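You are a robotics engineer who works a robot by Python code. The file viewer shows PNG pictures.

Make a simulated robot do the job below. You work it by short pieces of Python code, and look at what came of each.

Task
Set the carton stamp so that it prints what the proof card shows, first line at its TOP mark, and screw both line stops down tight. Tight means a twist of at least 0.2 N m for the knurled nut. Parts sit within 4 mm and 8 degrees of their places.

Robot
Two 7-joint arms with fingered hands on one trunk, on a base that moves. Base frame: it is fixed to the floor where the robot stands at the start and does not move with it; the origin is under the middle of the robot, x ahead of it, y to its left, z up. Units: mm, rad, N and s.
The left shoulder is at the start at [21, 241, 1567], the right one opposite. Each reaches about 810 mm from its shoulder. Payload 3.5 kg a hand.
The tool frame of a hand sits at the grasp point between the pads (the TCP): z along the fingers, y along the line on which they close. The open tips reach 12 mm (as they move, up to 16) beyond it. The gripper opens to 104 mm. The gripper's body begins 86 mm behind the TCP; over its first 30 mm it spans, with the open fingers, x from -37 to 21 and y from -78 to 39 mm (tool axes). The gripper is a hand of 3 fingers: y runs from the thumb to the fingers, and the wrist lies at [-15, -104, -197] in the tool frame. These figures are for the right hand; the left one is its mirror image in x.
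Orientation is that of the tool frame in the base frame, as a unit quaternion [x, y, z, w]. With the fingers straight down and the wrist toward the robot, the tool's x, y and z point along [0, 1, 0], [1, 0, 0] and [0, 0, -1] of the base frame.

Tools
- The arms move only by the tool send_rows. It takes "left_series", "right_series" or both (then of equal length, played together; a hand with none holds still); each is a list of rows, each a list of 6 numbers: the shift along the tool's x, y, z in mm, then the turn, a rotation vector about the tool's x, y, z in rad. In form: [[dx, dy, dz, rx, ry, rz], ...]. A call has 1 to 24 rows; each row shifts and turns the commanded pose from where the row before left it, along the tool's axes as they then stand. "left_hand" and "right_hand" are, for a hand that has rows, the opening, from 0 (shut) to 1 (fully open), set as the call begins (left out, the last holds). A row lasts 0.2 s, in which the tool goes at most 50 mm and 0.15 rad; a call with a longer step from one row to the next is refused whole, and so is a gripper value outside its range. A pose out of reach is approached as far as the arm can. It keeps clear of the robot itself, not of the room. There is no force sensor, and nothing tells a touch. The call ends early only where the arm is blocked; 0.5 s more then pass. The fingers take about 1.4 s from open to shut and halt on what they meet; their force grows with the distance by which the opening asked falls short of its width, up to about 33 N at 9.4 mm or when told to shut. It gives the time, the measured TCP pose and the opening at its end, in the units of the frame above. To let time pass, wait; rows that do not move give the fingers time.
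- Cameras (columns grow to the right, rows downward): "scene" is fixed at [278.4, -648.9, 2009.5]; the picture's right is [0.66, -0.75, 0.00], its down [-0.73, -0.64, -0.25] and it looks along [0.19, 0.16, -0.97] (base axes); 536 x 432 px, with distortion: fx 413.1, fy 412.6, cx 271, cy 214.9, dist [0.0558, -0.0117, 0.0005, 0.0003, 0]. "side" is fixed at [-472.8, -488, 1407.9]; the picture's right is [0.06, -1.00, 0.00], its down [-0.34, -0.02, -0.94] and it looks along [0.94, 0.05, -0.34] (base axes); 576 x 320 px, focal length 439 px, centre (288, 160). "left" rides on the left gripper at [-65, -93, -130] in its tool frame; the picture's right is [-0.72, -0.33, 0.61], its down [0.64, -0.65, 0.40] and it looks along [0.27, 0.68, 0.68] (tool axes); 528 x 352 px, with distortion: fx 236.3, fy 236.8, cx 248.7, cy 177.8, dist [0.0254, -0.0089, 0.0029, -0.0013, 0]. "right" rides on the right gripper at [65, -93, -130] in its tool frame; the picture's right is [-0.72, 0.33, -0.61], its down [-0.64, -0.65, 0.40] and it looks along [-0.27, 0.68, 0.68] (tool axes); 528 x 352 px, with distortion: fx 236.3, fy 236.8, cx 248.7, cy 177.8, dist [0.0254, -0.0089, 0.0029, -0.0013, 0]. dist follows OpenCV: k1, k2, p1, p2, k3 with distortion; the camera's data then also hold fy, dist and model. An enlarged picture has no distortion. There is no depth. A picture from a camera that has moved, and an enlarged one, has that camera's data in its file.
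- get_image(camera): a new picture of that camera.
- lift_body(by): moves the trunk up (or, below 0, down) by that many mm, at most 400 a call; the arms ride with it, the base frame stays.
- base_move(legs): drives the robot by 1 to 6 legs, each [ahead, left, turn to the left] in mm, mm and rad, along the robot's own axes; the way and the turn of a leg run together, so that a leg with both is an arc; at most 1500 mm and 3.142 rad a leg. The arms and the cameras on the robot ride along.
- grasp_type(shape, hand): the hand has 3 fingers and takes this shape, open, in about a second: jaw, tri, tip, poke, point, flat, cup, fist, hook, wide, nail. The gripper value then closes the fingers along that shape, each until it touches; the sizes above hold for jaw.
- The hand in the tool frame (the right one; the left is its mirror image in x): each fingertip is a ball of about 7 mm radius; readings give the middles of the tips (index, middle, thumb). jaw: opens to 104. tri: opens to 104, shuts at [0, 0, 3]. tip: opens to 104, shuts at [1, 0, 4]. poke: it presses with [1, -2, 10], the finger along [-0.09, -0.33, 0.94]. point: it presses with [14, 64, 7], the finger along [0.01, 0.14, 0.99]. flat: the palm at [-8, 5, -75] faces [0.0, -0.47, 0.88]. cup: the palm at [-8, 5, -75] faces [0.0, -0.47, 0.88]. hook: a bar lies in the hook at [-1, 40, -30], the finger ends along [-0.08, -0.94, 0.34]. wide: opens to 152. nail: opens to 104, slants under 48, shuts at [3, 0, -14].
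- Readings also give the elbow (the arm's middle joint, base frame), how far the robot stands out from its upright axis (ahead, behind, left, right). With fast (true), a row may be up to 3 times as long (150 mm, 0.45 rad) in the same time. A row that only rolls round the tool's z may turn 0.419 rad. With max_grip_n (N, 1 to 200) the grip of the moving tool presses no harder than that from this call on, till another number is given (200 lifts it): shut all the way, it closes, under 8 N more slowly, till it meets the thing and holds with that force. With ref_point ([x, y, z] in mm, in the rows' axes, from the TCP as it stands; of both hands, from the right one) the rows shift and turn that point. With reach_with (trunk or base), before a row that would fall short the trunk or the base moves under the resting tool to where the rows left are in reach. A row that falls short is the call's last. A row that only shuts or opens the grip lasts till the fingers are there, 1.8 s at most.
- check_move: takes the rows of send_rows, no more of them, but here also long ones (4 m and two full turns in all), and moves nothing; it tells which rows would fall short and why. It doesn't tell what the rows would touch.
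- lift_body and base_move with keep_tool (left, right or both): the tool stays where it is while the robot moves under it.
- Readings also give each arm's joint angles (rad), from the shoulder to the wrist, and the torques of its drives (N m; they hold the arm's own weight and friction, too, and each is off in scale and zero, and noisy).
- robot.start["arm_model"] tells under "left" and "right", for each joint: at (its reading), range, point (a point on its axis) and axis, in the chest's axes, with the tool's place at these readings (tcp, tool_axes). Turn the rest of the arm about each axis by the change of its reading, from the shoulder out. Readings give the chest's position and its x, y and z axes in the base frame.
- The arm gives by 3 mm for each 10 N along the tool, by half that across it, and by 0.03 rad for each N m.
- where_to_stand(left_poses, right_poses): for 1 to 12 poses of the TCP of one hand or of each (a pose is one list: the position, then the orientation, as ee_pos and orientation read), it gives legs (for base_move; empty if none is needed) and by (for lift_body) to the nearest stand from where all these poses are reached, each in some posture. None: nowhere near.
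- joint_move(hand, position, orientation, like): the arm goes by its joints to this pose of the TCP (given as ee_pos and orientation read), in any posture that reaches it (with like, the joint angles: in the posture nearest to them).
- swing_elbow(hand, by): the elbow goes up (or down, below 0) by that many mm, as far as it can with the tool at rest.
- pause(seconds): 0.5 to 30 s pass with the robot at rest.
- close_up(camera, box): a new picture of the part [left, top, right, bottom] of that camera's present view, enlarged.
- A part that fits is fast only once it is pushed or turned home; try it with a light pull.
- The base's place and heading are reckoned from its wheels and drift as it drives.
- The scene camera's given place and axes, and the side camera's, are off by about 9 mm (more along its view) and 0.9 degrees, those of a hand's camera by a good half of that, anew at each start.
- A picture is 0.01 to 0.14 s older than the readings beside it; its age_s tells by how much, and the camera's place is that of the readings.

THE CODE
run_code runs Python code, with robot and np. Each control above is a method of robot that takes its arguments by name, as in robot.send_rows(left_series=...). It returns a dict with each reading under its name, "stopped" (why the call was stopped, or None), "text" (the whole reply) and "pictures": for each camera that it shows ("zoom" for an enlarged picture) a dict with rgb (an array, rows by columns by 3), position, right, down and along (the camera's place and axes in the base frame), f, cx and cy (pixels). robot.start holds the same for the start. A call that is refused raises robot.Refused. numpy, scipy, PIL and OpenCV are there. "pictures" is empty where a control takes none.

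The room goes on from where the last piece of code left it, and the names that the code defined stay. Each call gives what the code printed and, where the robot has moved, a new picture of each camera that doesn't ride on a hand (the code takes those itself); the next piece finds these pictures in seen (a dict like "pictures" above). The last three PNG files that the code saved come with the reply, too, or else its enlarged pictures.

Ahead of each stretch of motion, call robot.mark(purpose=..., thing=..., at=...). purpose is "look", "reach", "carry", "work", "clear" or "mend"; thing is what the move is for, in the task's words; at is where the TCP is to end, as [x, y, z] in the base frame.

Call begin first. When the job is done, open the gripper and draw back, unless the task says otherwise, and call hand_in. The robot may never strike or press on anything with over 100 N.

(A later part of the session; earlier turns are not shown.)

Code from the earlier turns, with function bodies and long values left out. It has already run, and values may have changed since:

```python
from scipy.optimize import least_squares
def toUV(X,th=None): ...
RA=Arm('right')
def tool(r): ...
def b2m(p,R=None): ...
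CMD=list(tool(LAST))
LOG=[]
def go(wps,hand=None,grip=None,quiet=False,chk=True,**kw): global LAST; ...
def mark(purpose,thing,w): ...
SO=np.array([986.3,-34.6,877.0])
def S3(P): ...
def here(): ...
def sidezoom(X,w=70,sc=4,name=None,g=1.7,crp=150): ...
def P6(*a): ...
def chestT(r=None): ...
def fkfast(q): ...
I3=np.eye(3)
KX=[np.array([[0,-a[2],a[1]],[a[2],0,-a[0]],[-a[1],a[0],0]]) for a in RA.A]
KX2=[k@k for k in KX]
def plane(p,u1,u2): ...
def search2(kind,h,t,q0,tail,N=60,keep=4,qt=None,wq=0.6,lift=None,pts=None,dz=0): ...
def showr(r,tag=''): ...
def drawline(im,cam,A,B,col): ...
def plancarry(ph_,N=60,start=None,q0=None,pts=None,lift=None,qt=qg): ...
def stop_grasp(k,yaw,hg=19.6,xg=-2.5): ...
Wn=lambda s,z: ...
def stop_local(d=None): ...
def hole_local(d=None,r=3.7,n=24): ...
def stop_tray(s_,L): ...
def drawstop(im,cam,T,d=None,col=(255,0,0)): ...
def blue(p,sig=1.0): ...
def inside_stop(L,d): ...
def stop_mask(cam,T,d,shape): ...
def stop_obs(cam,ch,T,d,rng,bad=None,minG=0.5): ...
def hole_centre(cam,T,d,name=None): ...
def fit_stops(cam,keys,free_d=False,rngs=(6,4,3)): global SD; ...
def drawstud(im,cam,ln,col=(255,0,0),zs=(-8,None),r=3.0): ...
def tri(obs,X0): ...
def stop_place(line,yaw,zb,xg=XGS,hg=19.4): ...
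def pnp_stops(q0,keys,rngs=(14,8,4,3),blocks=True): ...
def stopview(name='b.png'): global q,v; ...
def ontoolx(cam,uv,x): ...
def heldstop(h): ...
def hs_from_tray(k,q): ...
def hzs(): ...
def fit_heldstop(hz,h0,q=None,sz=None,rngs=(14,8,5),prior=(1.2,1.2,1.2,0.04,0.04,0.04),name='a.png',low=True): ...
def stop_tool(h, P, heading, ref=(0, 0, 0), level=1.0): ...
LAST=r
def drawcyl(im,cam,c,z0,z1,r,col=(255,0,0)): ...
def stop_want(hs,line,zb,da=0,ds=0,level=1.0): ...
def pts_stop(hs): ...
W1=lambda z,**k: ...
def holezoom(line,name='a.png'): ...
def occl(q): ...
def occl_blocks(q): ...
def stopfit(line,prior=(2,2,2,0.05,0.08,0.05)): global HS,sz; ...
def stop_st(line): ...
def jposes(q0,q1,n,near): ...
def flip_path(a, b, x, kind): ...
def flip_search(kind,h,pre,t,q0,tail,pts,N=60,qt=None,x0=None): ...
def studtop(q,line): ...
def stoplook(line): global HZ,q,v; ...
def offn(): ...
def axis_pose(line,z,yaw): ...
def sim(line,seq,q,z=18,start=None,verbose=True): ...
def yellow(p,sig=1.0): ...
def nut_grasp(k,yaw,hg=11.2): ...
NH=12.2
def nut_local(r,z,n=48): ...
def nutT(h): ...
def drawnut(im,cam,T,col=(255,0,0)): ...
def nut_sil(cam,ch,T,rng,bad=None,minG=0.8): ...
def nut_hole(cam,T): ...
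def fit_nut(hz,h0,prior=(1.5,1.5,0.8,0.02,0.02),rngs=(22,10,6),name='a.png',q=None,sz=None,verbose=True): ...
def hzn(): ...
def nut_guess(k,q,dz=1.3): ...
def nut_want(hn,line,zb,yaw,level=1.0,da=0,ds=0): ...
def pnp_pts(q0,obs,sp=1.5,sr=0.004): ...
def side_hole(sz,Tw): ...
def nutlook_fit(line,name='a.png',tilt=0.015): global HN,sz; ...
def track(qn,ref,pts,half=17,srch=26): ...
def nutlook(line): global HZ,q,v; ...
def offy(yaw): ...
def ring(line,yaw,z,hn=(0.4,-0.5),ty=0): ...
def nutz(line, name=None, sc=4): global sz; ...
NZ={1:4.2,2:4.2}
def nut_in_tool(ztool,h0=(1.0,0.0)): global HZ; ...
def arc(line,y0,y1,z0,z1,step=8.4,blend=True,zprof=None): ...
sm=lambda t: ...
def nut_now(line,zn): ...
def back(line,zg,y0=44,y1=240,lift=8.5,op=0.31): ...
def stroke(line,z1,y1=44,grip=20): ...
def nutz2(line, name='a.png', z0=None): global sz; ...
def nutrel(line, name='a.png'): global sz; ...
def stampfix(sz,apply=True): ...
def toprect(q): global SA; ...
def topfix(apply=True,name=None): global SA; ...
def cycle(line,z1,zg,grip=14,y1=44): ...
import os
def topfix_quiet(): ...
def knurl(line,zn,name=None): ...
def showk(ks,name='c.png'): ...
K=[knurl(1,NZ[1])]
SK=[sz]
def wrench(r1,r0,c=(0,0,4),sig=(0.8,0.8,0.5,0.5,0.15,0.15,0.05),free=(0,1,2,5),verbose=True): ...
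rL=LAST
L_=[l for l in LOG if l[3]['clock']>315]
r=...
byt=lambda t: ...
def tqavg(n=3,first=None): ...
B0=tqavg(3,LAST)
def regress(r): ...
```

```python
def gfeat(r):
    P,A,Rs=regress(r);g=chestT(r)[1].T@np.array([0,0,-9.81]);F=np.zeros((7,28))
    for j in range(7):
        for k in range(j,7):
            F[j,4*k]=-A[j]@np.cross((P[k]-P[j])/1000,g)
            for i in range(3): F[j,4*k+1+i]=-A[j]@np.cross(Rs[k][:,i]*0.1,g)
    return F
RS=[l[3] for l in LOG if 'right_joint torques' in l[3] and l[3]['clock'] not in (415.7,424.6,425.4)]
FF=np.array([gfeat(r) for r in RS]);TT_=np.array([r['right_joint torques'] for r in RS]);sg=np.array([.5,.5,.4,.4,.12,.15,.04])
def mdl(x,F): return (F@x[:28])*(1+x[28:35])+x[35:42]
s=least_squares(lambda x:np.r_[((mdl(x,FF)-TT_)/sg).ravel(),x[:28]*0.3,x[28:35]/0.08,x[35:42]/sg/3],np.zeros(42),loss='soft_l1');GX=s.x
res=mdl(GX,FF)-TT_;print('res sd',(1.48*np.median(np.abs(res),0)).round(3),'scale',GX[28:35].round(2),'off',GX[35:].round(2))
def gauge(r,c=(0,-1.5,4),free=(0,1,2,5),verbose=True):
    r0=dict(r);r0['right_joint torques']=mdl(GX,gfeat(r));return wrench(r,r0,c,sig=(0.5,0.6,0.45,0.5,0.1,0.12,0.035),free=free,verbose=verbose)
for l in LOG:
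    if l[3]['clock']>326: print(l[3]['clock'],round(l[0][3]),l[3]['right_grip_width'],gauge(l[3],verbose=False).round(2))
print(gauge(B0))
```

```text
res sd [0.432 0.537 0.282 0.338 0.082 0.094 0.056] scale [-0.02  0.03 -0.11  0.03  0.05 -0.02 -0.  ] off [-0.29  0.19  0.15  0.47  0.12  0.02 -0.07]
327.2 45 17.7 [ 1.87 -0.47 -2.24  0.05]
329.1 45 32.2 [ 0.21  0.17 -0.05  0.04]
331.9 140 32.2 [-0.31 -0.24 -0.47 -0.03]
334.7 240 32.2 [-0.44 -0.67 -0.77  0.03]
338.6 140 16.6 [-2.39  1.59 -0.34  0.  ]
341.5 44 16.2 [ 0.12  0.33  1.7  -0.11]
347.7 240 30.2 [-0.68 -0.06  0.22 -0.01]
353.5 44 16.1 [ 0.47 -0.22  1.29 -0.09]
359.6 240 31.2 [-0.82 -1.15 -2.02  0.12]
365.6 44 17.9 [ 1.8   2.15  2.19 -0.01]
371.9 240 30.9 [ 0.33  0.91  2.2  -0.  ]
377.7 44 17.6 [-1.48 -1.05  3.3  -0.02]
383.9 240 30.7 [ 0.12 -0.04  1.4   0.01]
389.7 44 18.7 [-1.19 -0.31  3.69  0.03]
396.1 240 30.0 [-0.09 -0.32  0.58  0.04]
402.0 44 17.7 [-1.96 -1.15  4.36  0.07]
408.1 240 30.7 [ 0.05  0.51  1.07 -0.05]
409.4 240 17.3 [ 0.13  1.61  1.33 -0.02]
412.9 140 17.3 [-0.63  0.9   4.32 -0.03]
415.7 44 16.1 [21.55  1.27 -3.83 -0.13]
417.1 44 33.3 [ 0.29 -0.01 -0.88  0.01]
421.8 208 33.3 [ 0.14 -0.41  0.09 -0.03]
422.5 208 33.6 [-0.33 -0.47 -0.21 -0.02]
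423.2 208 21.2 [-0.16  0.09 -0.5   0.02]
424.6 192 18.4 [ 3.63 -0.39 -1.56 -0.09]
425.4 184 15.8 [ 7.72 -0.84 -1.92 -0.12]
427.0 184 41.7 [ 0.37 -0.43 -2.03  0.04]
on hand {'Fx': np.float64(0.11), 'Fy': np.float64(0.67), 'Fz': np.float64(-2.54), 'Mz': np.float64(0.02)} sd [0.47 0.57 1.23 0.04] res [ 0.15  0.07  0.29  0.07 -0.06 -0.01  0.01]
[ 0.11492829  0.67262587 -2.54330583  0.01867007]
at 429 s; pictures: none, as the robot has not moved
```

```python
def xhat(yaw): a=np.radians(yaw);return np.array([-np.sin(a),np.cos(a)])
def yhat(yaw): a=np.radians(yaw);return np.array([np.cos(a),np.sin(a)])
h=here();W0=h+P6(0.5*xhat(h[3])-0.6*yhat(h[3]),0.8)
mark('work','knurled nut',W0)
r=go([h,W0,W0,W0],hand=0,grip=200);gauge(r);K=[knurl(1,0.05)]
def twist(W0,th,sh,dz=0): 
    y=W0[3]-th;c=W0[:2]+0.2*xhat(W0[3])-1.7*yhat(W0[3])
    return P6(c-0.2*xhat(y)+1.7*yhat(y)-sh*xhat(y),W0[2]+dz,y)
r=go([twist(W0,18*t,6*t) for t in (0.25,0.5,0.75,1)]);gauge(r);K.append(knurl(1,0.05));showk(K);SK.append(nutrel(1))
```

```text
t 430.7 at [1007.2 -238.5  887.6  184.3] err [ 0.5 -2.4  1.2] [-0.005   0.0038 -0.0029] w 16.1 [[-0.6, 13.9, 4.5], [-8.4, -3.0, -57.4], [0.2, -18.5, 4.1]] q [-0.42  1.44 -1.45  1.25  0.06  0.8  -0.52] elb [1050. -116. 1345.]
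on hand {'Fx': np.float64(-0.36), 'Fy': np.float64(2.09), 'Fz': np.float64(1.1), 'Mz': np.float64(-0.02)} sd [0.47 0.57 1.23 0.04] res [ 0.14  0.11  0.06  0.16 -0.02 -0.01  0.  ]
nut in tool [ 0.9  -2.4   0.22] score 3.47
t 431.9 at [1006.9 -238.5  887.7  166.7] err [-1.3 -8.7  1.3] [-0.0087  0.0092  0.0042] w 15.8 [[1.2, 12.8, 4.0], [-8.1, -1.9, -59.3], [-4.7, -17.6, 2.1]] q [-0.5   1.39 -1.43  1.14  0.32  0.96 -0.47] elb [1048. -126. 1333.]
on hand {'Fx': np.float64(10.13), 'Fy': np.float64(0.57), 'Fz': np.float64(1.78), 'Mz': np.float64(-0.16)} sd [0.44 0.56 1.16 0.04] res [ 0.66  0.38  0.08  0.28 -0.08 -0.04  0.01]
nut in tool [ 0.2  -2.7   0.32] score 3.51
at 432 s; pictures: scene, side, b.png, c.png, a.png
```

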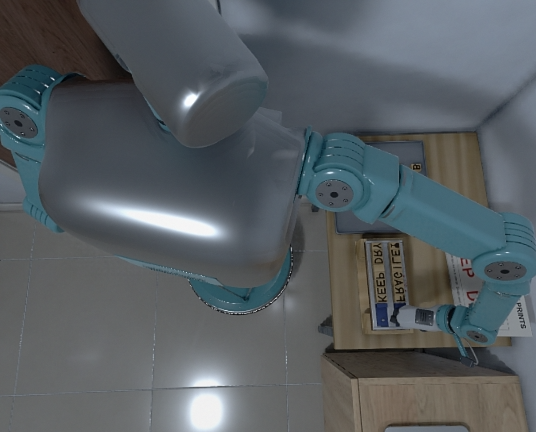

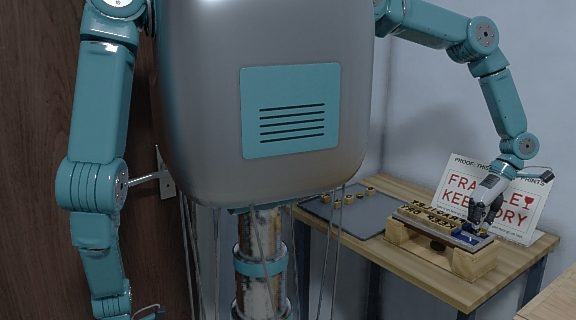

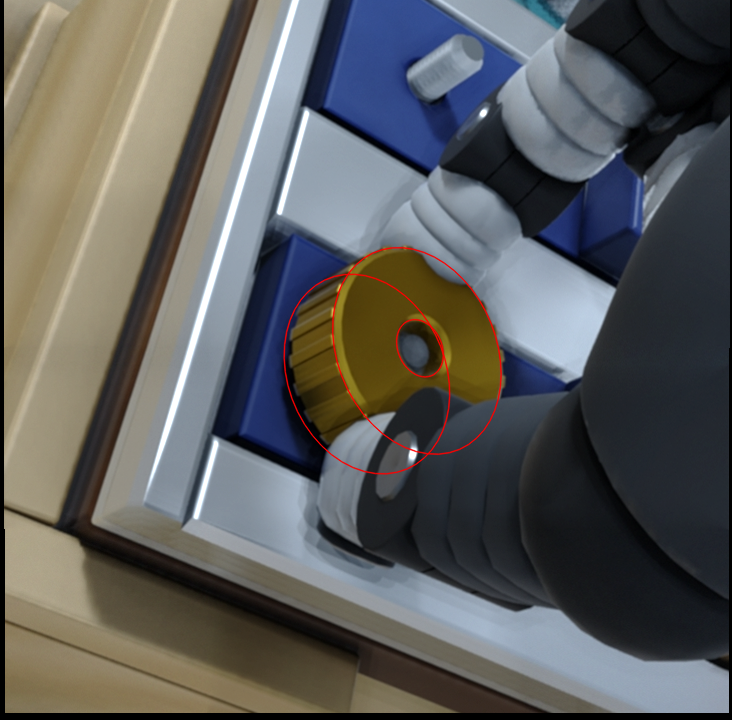

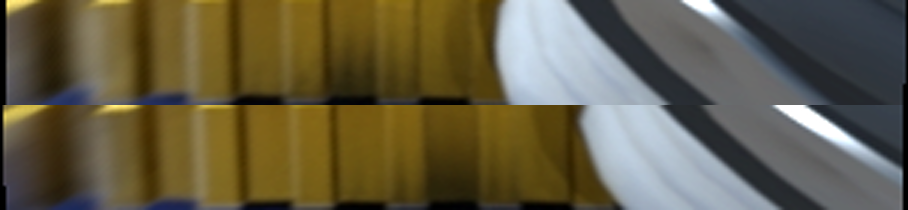

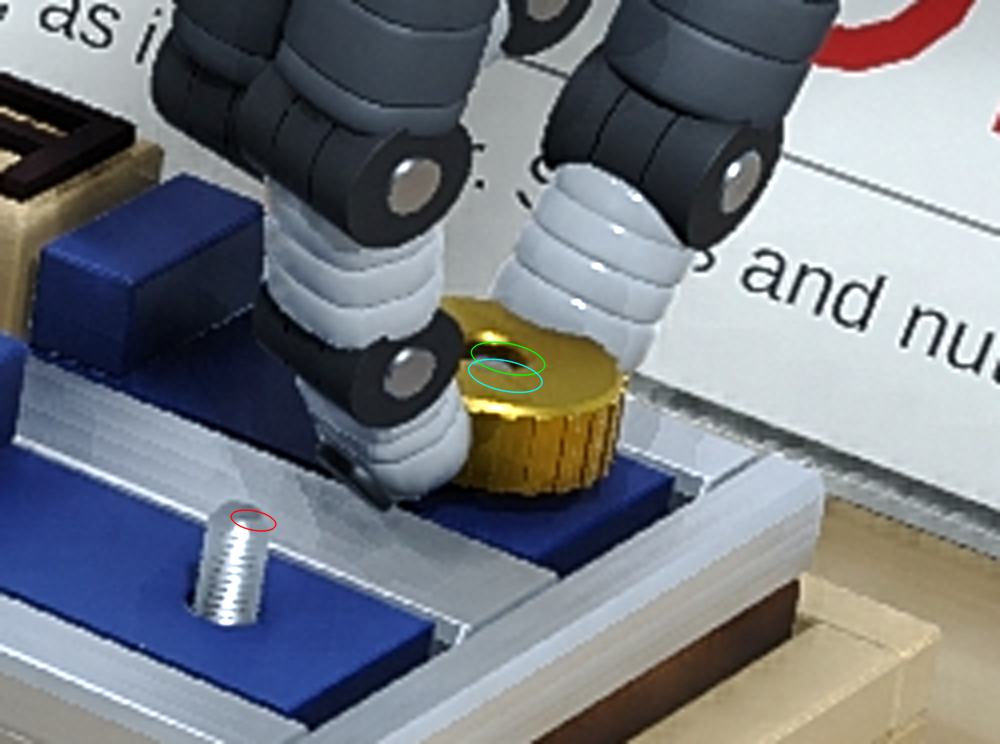

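```python
for th,sh in ((20,10),(22,14)):
    w=twist(W0,th,sh);h=here();r=go([(h+w)/2,w]);K.append(knurl(1,0.05));x=gauge(r,c=K[-1][1][:3]*[1,1,0]+[0,0,4])
    if x[3]<-0.33 or K[-1][1][0]>3.5: break
showk(K);SK.append(nutrel(1))
```

```text
t 432.8 at [1011.7 -220.8  886.4  164.1] err [2.2 5.2 0. ] [ 0.0027  0.0008 -0.0065] w 12.9 [[2.0, 2.6, 0.5], [-8.1, -1.9, -59.3], [1.5, -5.1, -0.7]] q [-0.49  1.4  -1.42  1.15  0.34  0.96 -0.44] elb [1045. -124. 1340.]
nut in tool [ 6.7  -1.3  -0.94] score 0.46
on hand {'Fx': np.float64(-8.52), 'Fy': np.float64(0.2), 'Fz': np.float64(0.71), 'Mz': np.float64(-0.02)} sd [0.44 0.56 1.17 0.04] res [ 0.27 -0.03 -0.07 -0.14 -0.02  0.    0.  ]
at 433 s; pictures: scene, side, b.png, c.png, a.png
```

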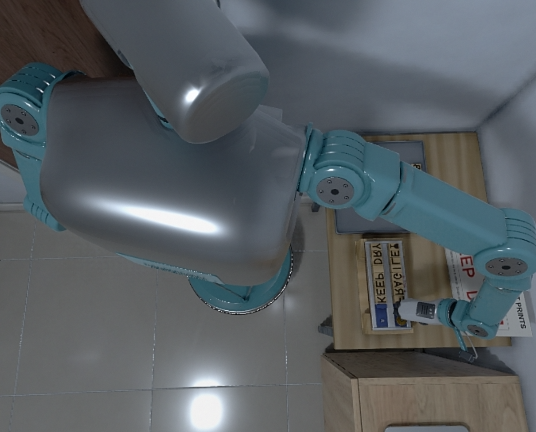

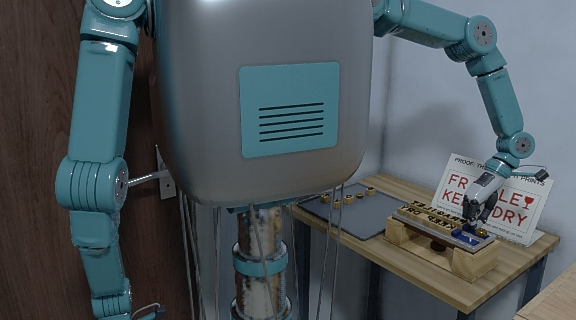

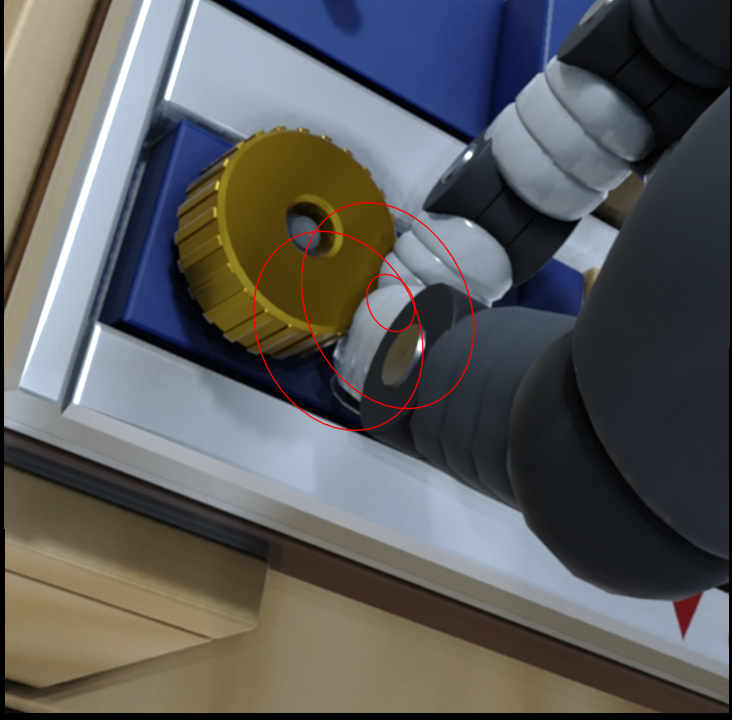

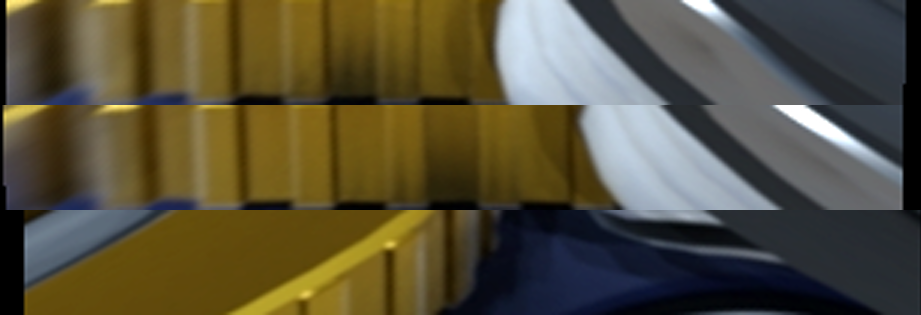

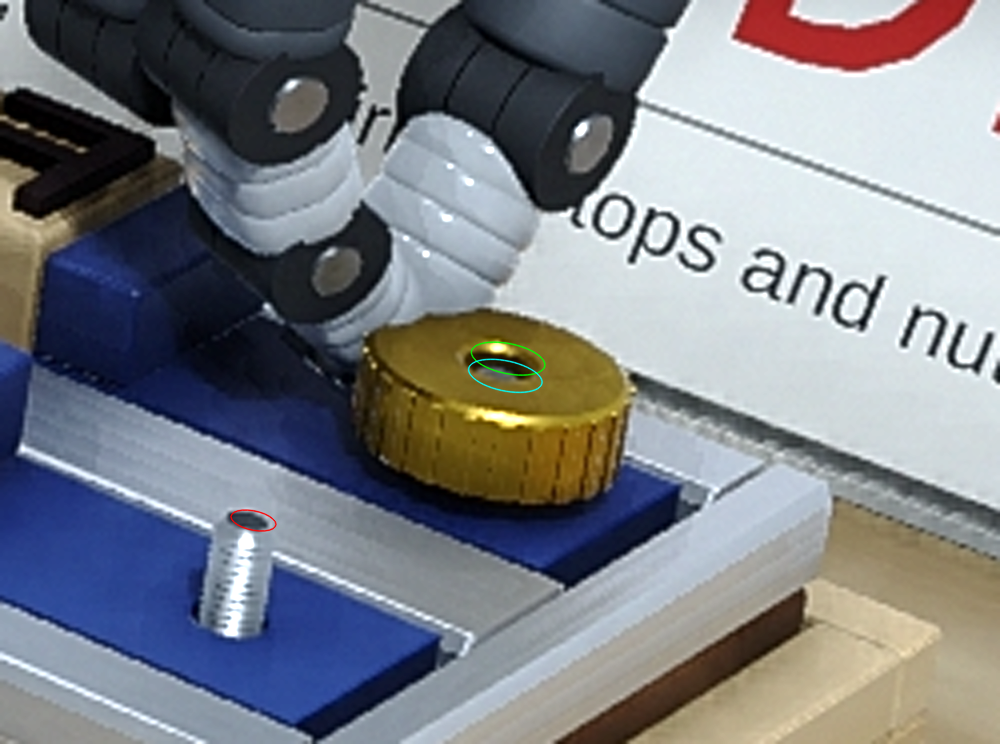

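```python
topfix(True);os.remove('/tmp/t.png')
h=here();tgt=ring(1,203,886.6,hn=(0.0,-1.2));h1=h+P6(0,0,1.8)
ws=[h1,h1]+[h1+(tgt-h1)*np.r_[[sm(min(1,t*1.3))]*2,sm(t),t,t,t] for t in np.arange(1,7)/6]
print(np.round(ws,1));mark('mend','knurled nut',tgt)
r=go(ws,hand=0.31);gauge(r);K=[knurl(1,0.05)];SK.append(nutrel(1))
```

```text
n 14 da,ds at origin [-0.86  1.13] rot deg -0.24 at studs da -1.71 ds 1.13 rms 0.29
[[1009.5 -225.9  888.2  164.5    0.     0. ]
 [1009.5 -225.9  888.2  164.5    0.     0. ]
 [1008.8 -227.6  888.1  170.9    0.     0. ]
 [1007.3 -231.5  887.8  177.3    0.     0. ]
 [1005.6 -236.   887.4  183.8    0.     0. ]
 [1004.3 -239.3  887.   190.2    0.     0. ]
 [1004.  -239.9  886.7  196.6    0.     0. ]
 [1004.  -239.9  886.6  203.     0.     0. ]]
t 434.9 at [1003.8 -242.   888.9  203.1] err [-0.2 -2.1  2.3] [-0.0013  0.0043  0.0011] w 33.6 [[-0.3, 23.6, 4.6], [-9.3, -3.6, -46.4], [-0.1, -23.7, 3.3]] q [-0.36  1.49 -1.45  1.39 -0.28  0.62 -0.48] elb [1057. -110. 1357.]
on hand {'Fx': np.float64(-0.16), 'Fy': np.float64(0.04), 'Fz': np.float64(1.03), 'Mz': np.float64(-0.0)} sd [0.53 0.63 1.35 0.04] res [-0.1  -0.13  0.16 -0.27 -0.01  0.02  0.  ]
nut in tool [-0.5  -3.5   1.51] score 3.24
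at 435 s; pictures: scene, side, b.png, a.png
```

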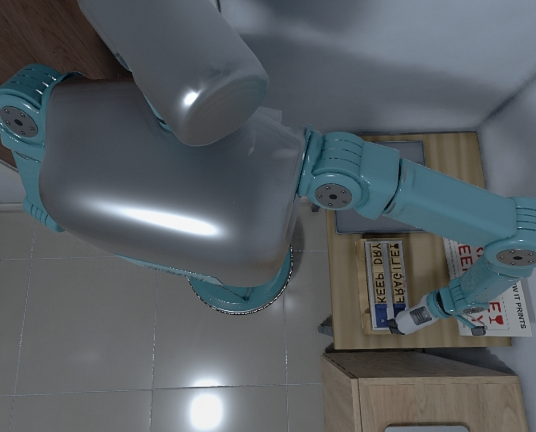

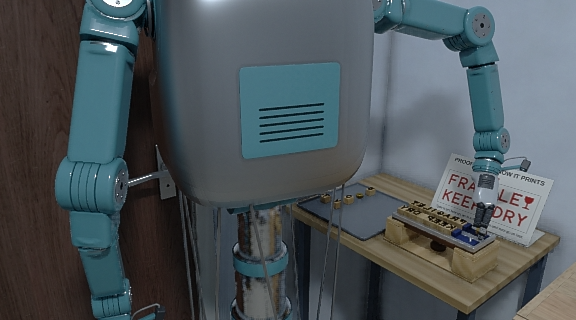

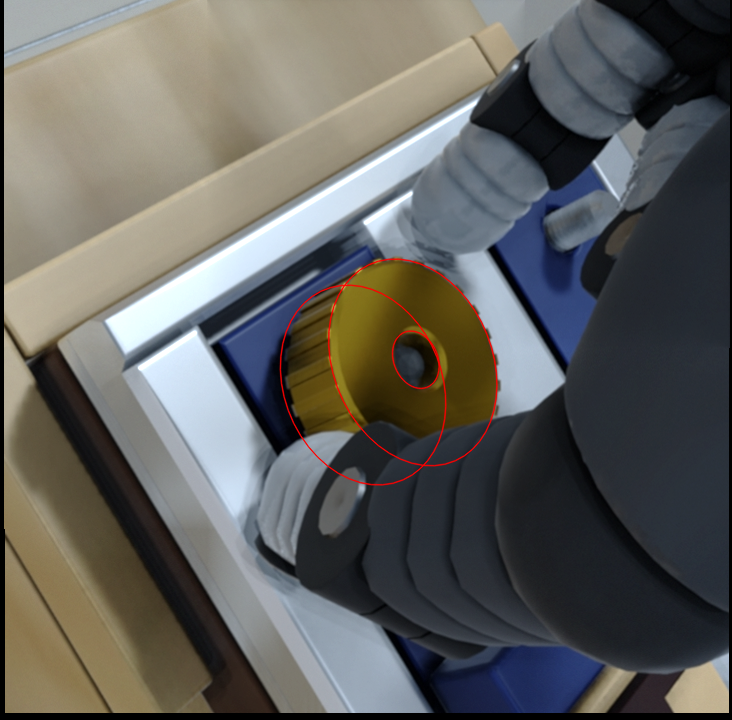

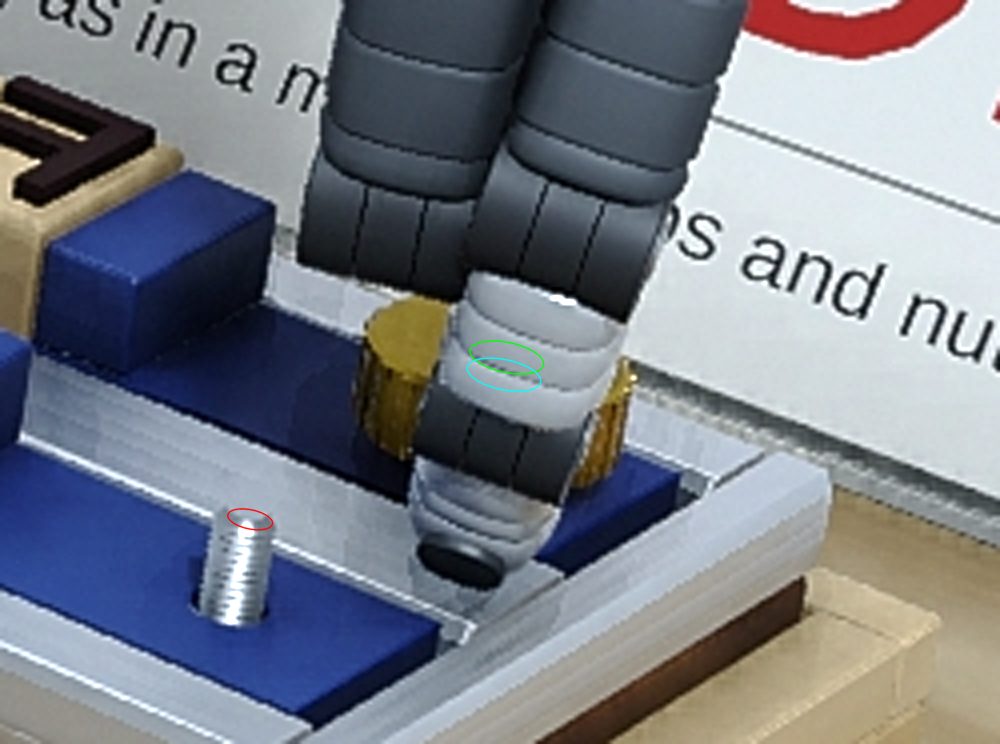

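```python
q_=topfix(True,'c.png');os.remove('/tmp/t.png')
q2=sidezoom(S3([0,120,-20]),w=150,sc=2,crp=280,g=1.7,name='a.png')
```

```text
n 15 da,ds at origin [-0.8   1.19] rot deg -0.27 at studs da -1.77 ds 1.19 rms 0.32
at 435 s; pictures: c.png, a.png
```

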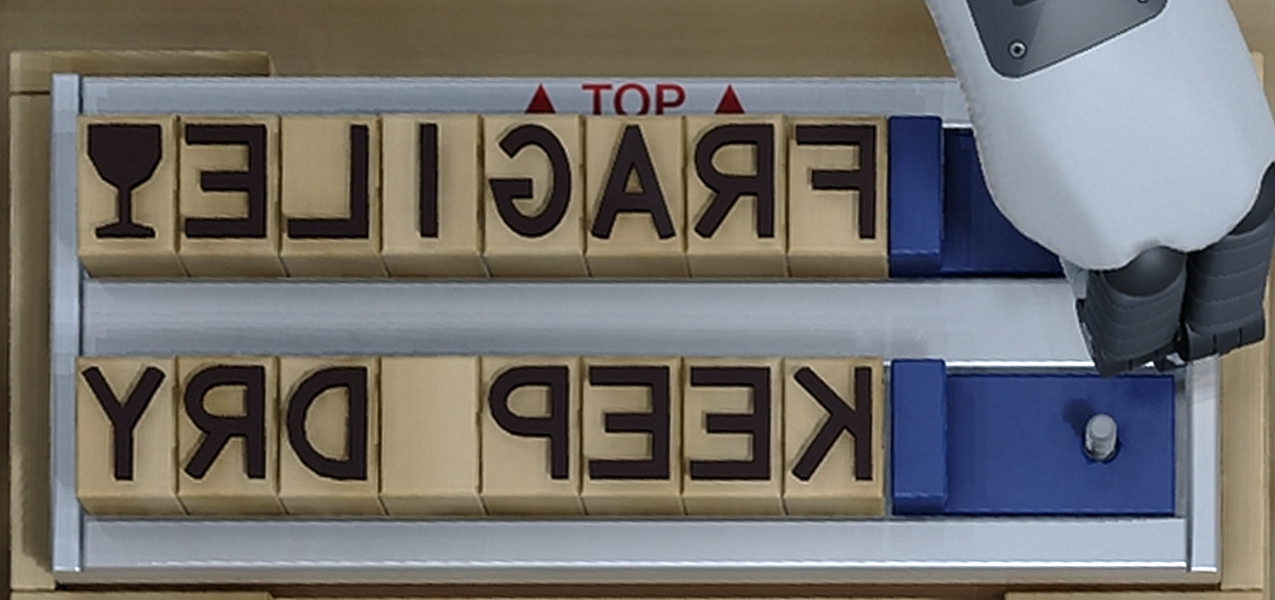

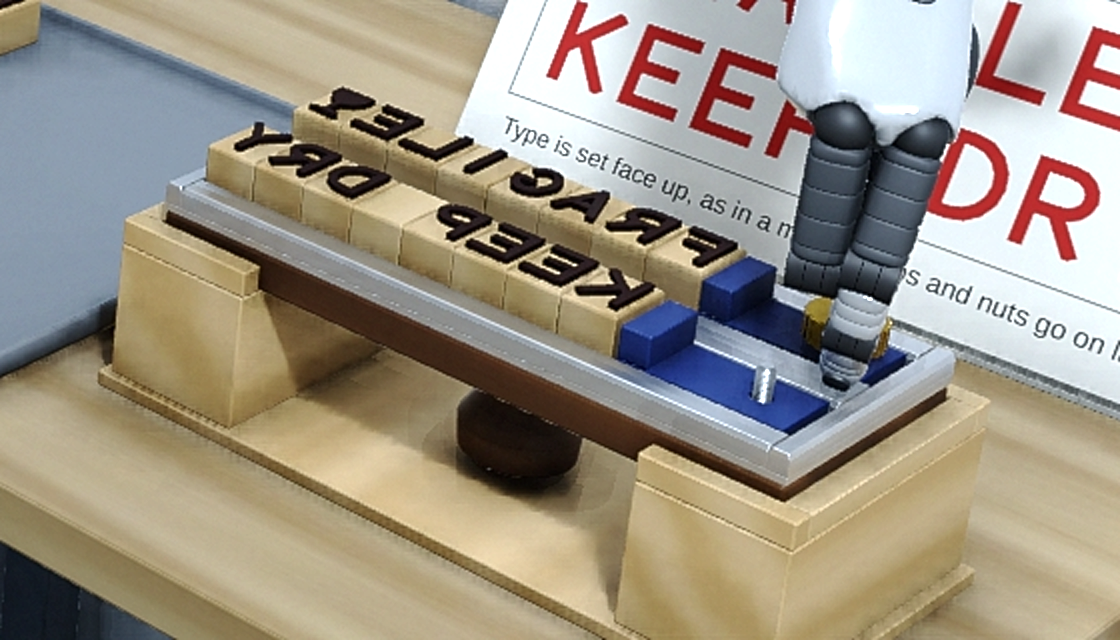

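```python
h=here();W0=h+P6(-1.2*yhat(h[3])-0.2*xhat(h[3]),-0.7)
mark('work','knurled nut',twist(W0,36,5))
r=go([W0,W0,W0,W0],hand=0,grip=200);gauge(r);K=[knurl(1,0.05)]
def state(line,r):
    k=knurl(line,NZ[line]);K.append(k);c=k[1][:3];tp=np.array(r['right_fingertips'])
    al=np.degrees(np.arctan2(tp[0,0]-c[0],tp[0,1]-c[1]));be=np.degrees(np.arctan2(tp[2,0]-c[0],c[1]-tp[2,1]))
    print('index lag %.0f thumb %.0f'%(al,be));return gauge(r,c=[c[0],c[1],4])
NZ[1]=0.05
r=go([twist(W0,30*t,2*t*t) for t in np.arange(1,7)/6]);state(1,r);showk(K);SK.append(nutrel(1))
```

```text
t 436.1 at [1005.3 -241.   887.1  202.8] err [ 0.2 -1.7  1.2] [-0.0033  0.0046 -0.0033] w 20.1 [[1.4, 14.4, 3.8], [-9.5, -3.1, -48.0], [0.4, -19.3, 2.8]] q [-0.36  1.48 -1.45  1.38 -0.29  0.63 -0.47] elb [1055. -111. 1357.]
on hand {'Fx': np.float64(0.83), 'Fy': np.float64(1.32), 'Fz': np.float64(-0.92), 'Mz': np.float64(0.06)} sd [0.53 0.62 1.34 0.04] res [ 0.4  -0.21  0.42 -0.25 -0.13  0.05  0.02]
nut in tool [-0.4  -2.8  -0.29] score 3.19
t 437.9 at [1005.8 -243.9  888.5  173.2] err [ 0.5 -7.5  2.6] [-0.0073  0.0033  0.0034] w 14.1 [[2.0, 12.3, 3.3], [-9.1, -1.3, -59.7], [-6.8, -17.6, 1.9]] q [-0.5   1.4  -1.42  1.17  0.23  0.9  -0.51] elb [1044. -126. 1337.]
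nut in tool [ 3.  -0.2  1.1] score 0.86
index lag -5 thumb -29
on hand {'Fx': np.float64(9.95), 'Fy': np.float64(-0.49), 'Fz': np.float64(0.17), 'Mz': np.float64(-0.13)} sd [0.45 0.56 1.18 0.04] res [ 0.2   0.36  0.21  0.47 -0.04 -0.04  0.01]
at 438 s; pictures: scene, side, b.png, c.png, a.png
```

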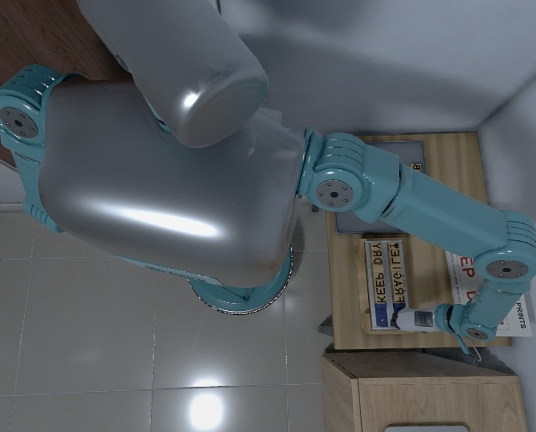

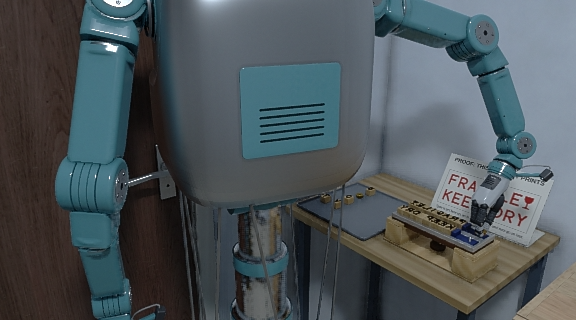

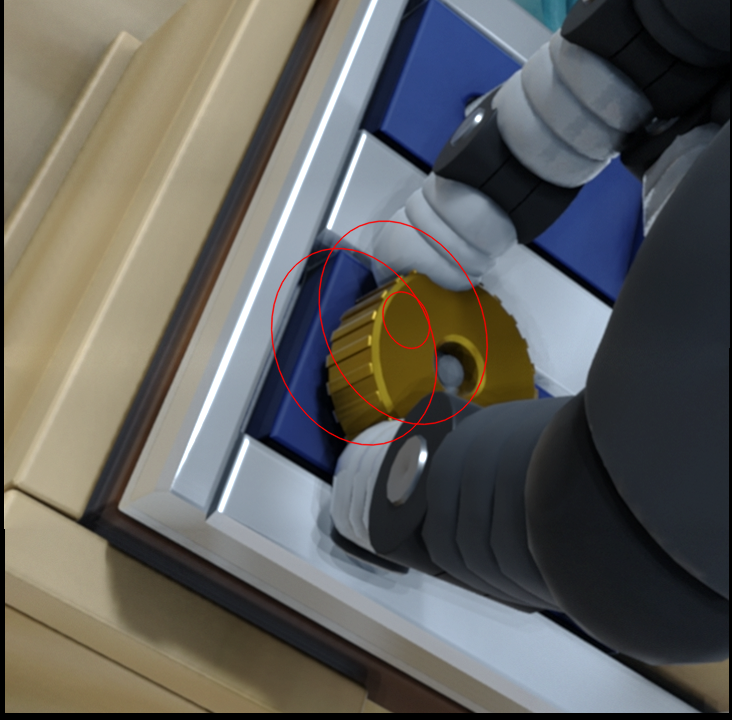

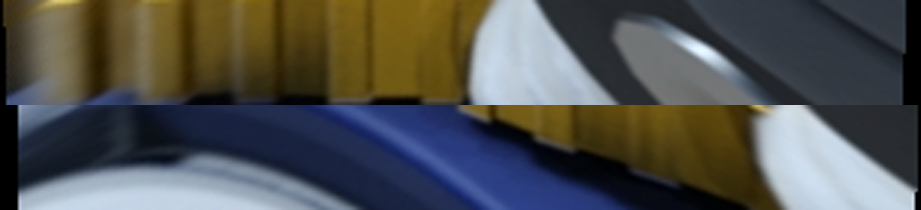

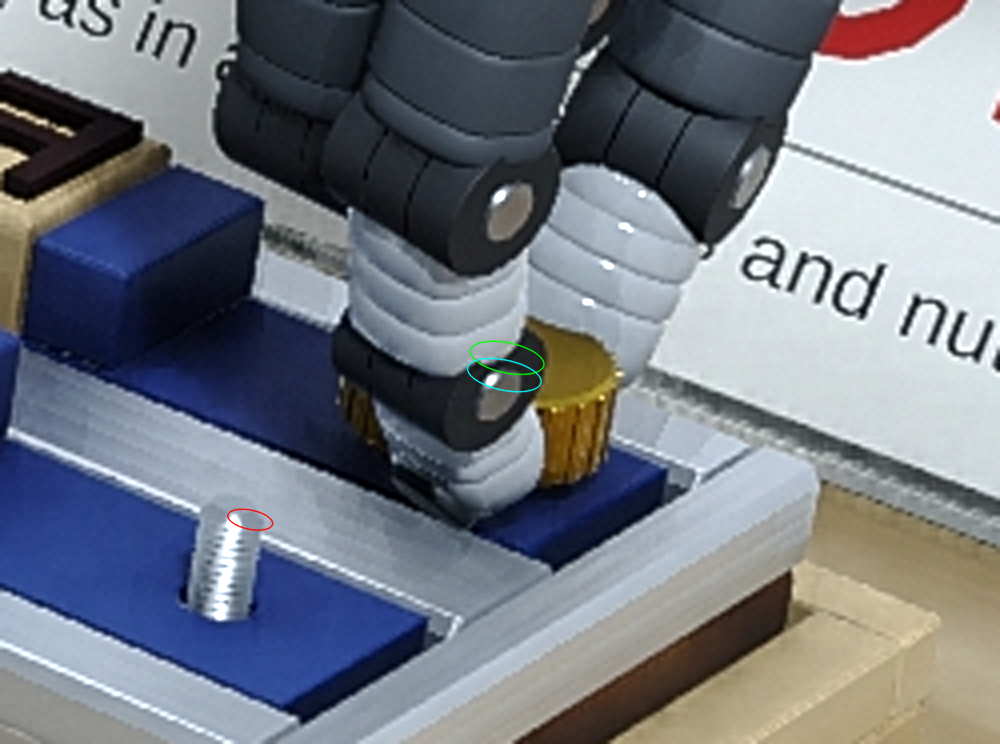

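```python
def nut_now(line,zn,h0=None):
    zt=b2m(*tool(LAST))[2]-(SO[2]+zn+NH)+0.2;tp=np.array(LAST['right_fingertips'])
    if h0 is None: h0=((tp[0,0]+tp[2,0])/2-(1.5 if tp[2,0]<-2 else 0),-1.5)
    h,hb=nut_in_tool(zt,h0);print('nut in tool',h[:3].round(2),'score',round(hb[0],2));return h
K.pop();state(1,LAST)
h=here();w=twist(W0,32,8)
r=go([h+(w-h)*t for t in (1/3,2/3,1)]);state(1,r);showk(K);SK.append(nutrel(1))
```

```text
nut in tool [-5.6 -1.   1.1] score 3.44
index lag 30 thumb -4
on hand {'Fx': np.float64(9.95), 'Fy': np.float64(-0.48), 'Fz': np.float64(0.21), 'Mz': np.float64(-0.14)} sd [0.44 0.56 1.18 0.04] res [ 0.19  0.38  0.21  0.47 -0.04 -0.04  0.01]
t 438.8 at [1003.6 -240.3  887.4  171.7] err [-2.7 -9.9  1.5] [-0.0153  0.0051  0.013 ] w 14.0 [[1.3, 11.6, 4.1], [-9.1, -1.3, -59.7], [-0.6, -19.5, 2.6]] q [-0.5   1.4  -1.42  1.18  0.24  0.9  -0.49] elb [1048. -127. 1338.]
nut in tool [-1.95 -3.1   0.02] score 2.7
index lag 12 thumb 5
on hand {'Fx': np.float64(14.09), 'Fy': np.float64(0.3), 'Fz': np.float64(2.39), 'Mz': np.float64(-0.31)} sd [0.44 0.56 1.19 0.04] res [-0.93 -0.49  0.28 -0.54  0.07  0.05 -0.01]
at 439 s; pictures: scene, side, b.png, c.png, a.png
```

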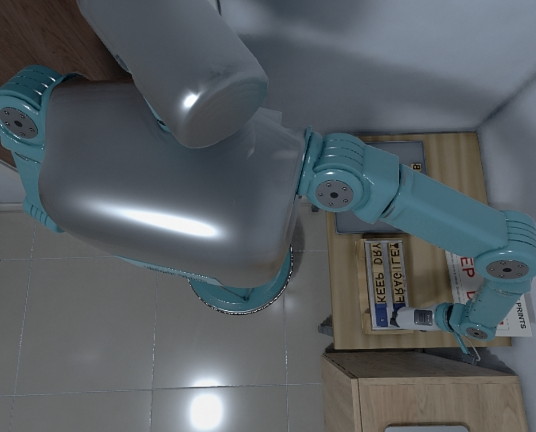

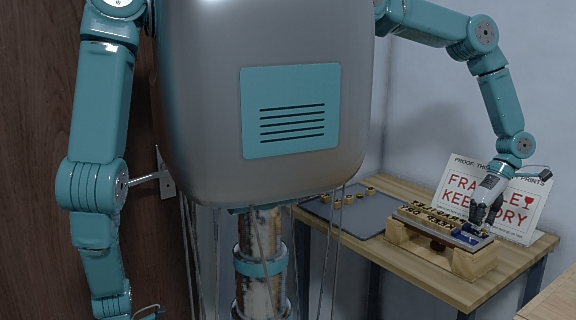

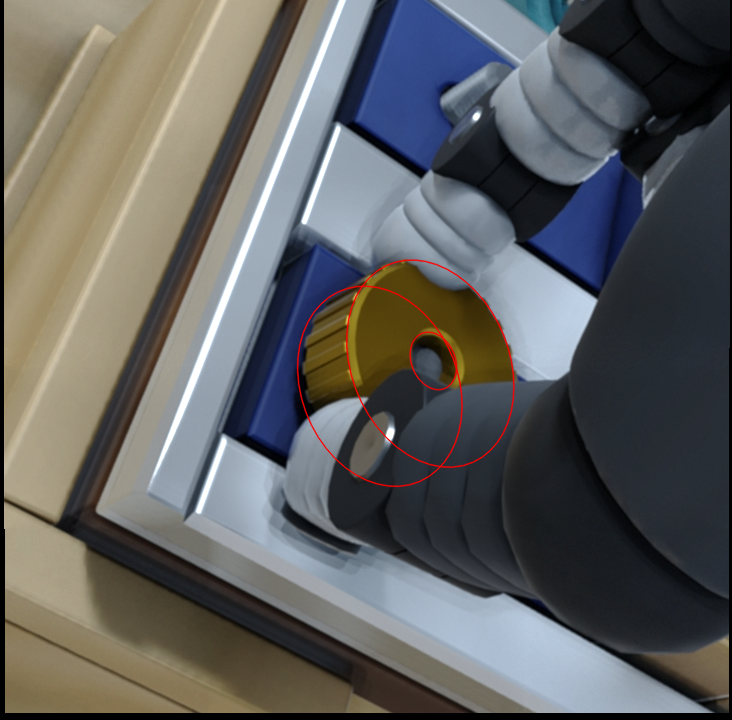

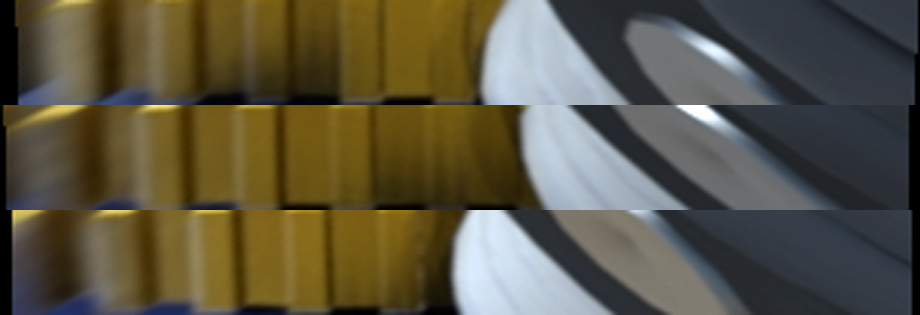

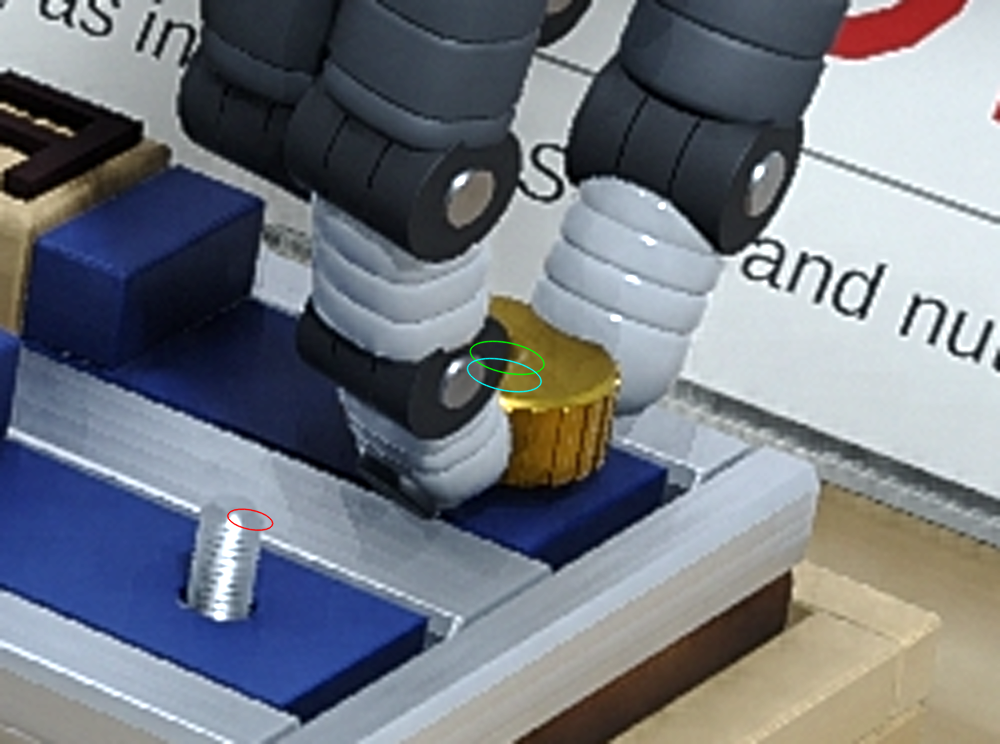

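```python
Bq=tqavg(3,LAST);c=K[-1][1][:3];gauge(Bq,c=[c[0],c[1],4]);gauge(Bq,c=[c[0],c[1],4],free=(0,1,2,3,5));print(Bq['right_fingertips'],toUV(tool(Bq)[0]-CMD[0]).round(1))
LAST=dict(Bq);K.append(knurl(1,0.05));showk(K)
```

```text
tq [ 4.58 13.54  4.36  0.54  1.94  2.09 -0.31] sd [0.27 0.3  0.13 0.36 0.07 0.07 0.04] j7 [-0.3  -0.34 -0.34 -0.26]
on hand {'Fx': np.float64(14.12), 'Fy': np.float64(0.42), 'Fz': np.float64(2.12), 'Mz': np.float64(-0.31)} sd [0.44 0.56 1.2  0.04] res [-0.47 -0.16  0.33 -0.18  0.01  0.01 -0.  ]
on hand {'Fx': np.float64(14.15), 'Fy': np.float64(0.25), 'Fz': np.float64(2.31), 'Mx': np.float64(-0.06), 'Mz': np.float64(-0.31)} sd [0.57 2.13 2.6  0.69 0.06] res [-0.49 -0.15  0.31 -0.16  0.01  0.01 -0.  ]
[[1.3, 11.6, 4.1], [-9.1, -1.3, -59.7], [2.9, -18.6, 2.9]] [-2.6 -9.8  2.9]
nut in tool [-1.9  -2.2   1.42] score 2.47
at 440 s; pictures: scene, side, b.png, c.png
```

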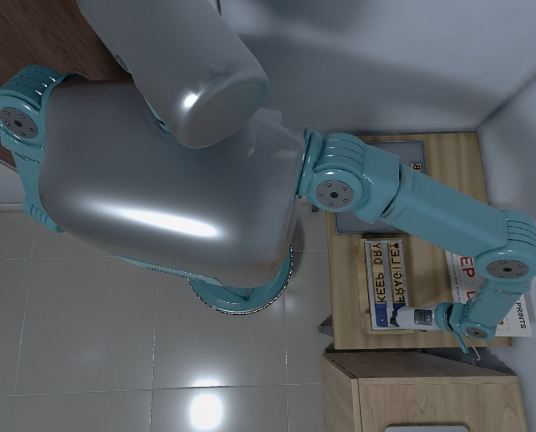

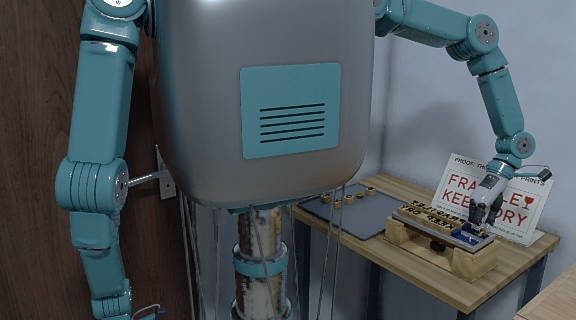

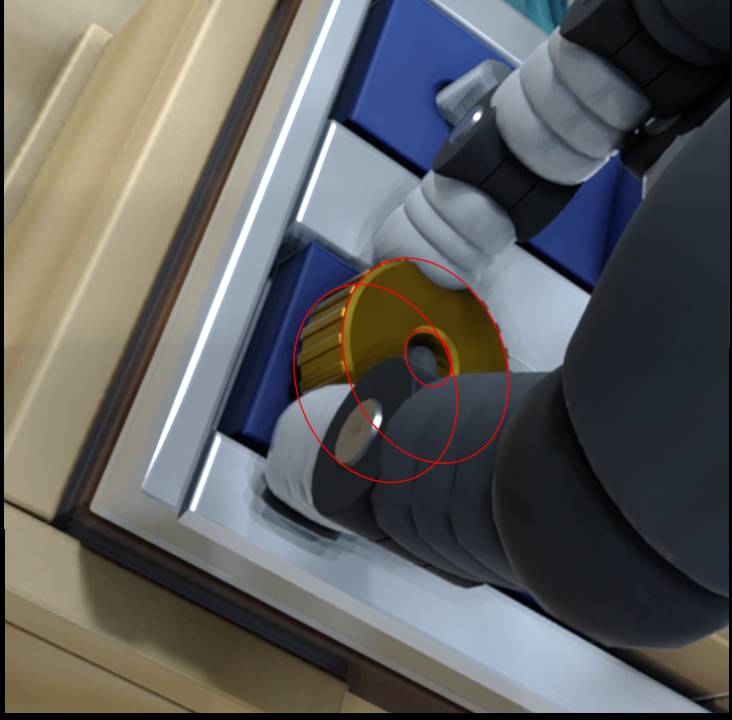

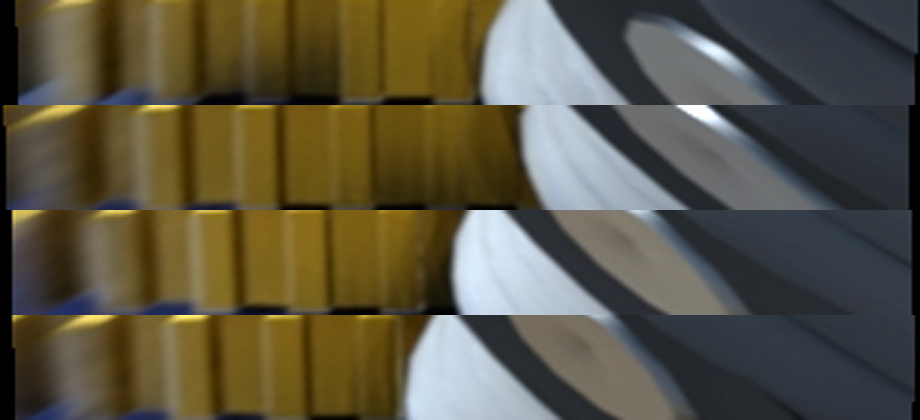

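```python
h=here();w=twist(W0,39,8.3)
r=go([h+(w-h)*t for t in (0.5,1)]+[w,w]);state(1,r);showk(K);SK.append(nutrel(1));print(r['right_joint torques'])
```

```text
t 441.3 at [ 996.8 -237.4  890.6  163.8] err [-10.6  -7.2   4.7] [-0.0052  0.0235 -0.0036] w 12.9 [[3.6, -1.8, -1.3], [-9.1, -1.3, -59.7], [13.5, 11.1, -7.8]] q [-0.43  1.37 -1.54  1.13  0.39  0.99 -0.48] elb [1042. -127. 1331.]
nut in tool [ 6.45 -3.7   3.23] score 0.88
index lag -56 thumb 155
on hand {'Fx': np.float64(13.31), 'Fy': np.float64(15.62), 'Fz': np.float64(-1.52), 'Mz': np.float64(-0.06)} sd [0.44 0.54 1.14 0.04] res [ 0.1   0.12  0.36 -0.01 -0.05 -0.01  0.01]
[3.94, 21.59, 4.34, -7.61, 2.84, -1.16, -0.8]
at 443 s; pictures: scene, side, b.png, c.png, a.png
```

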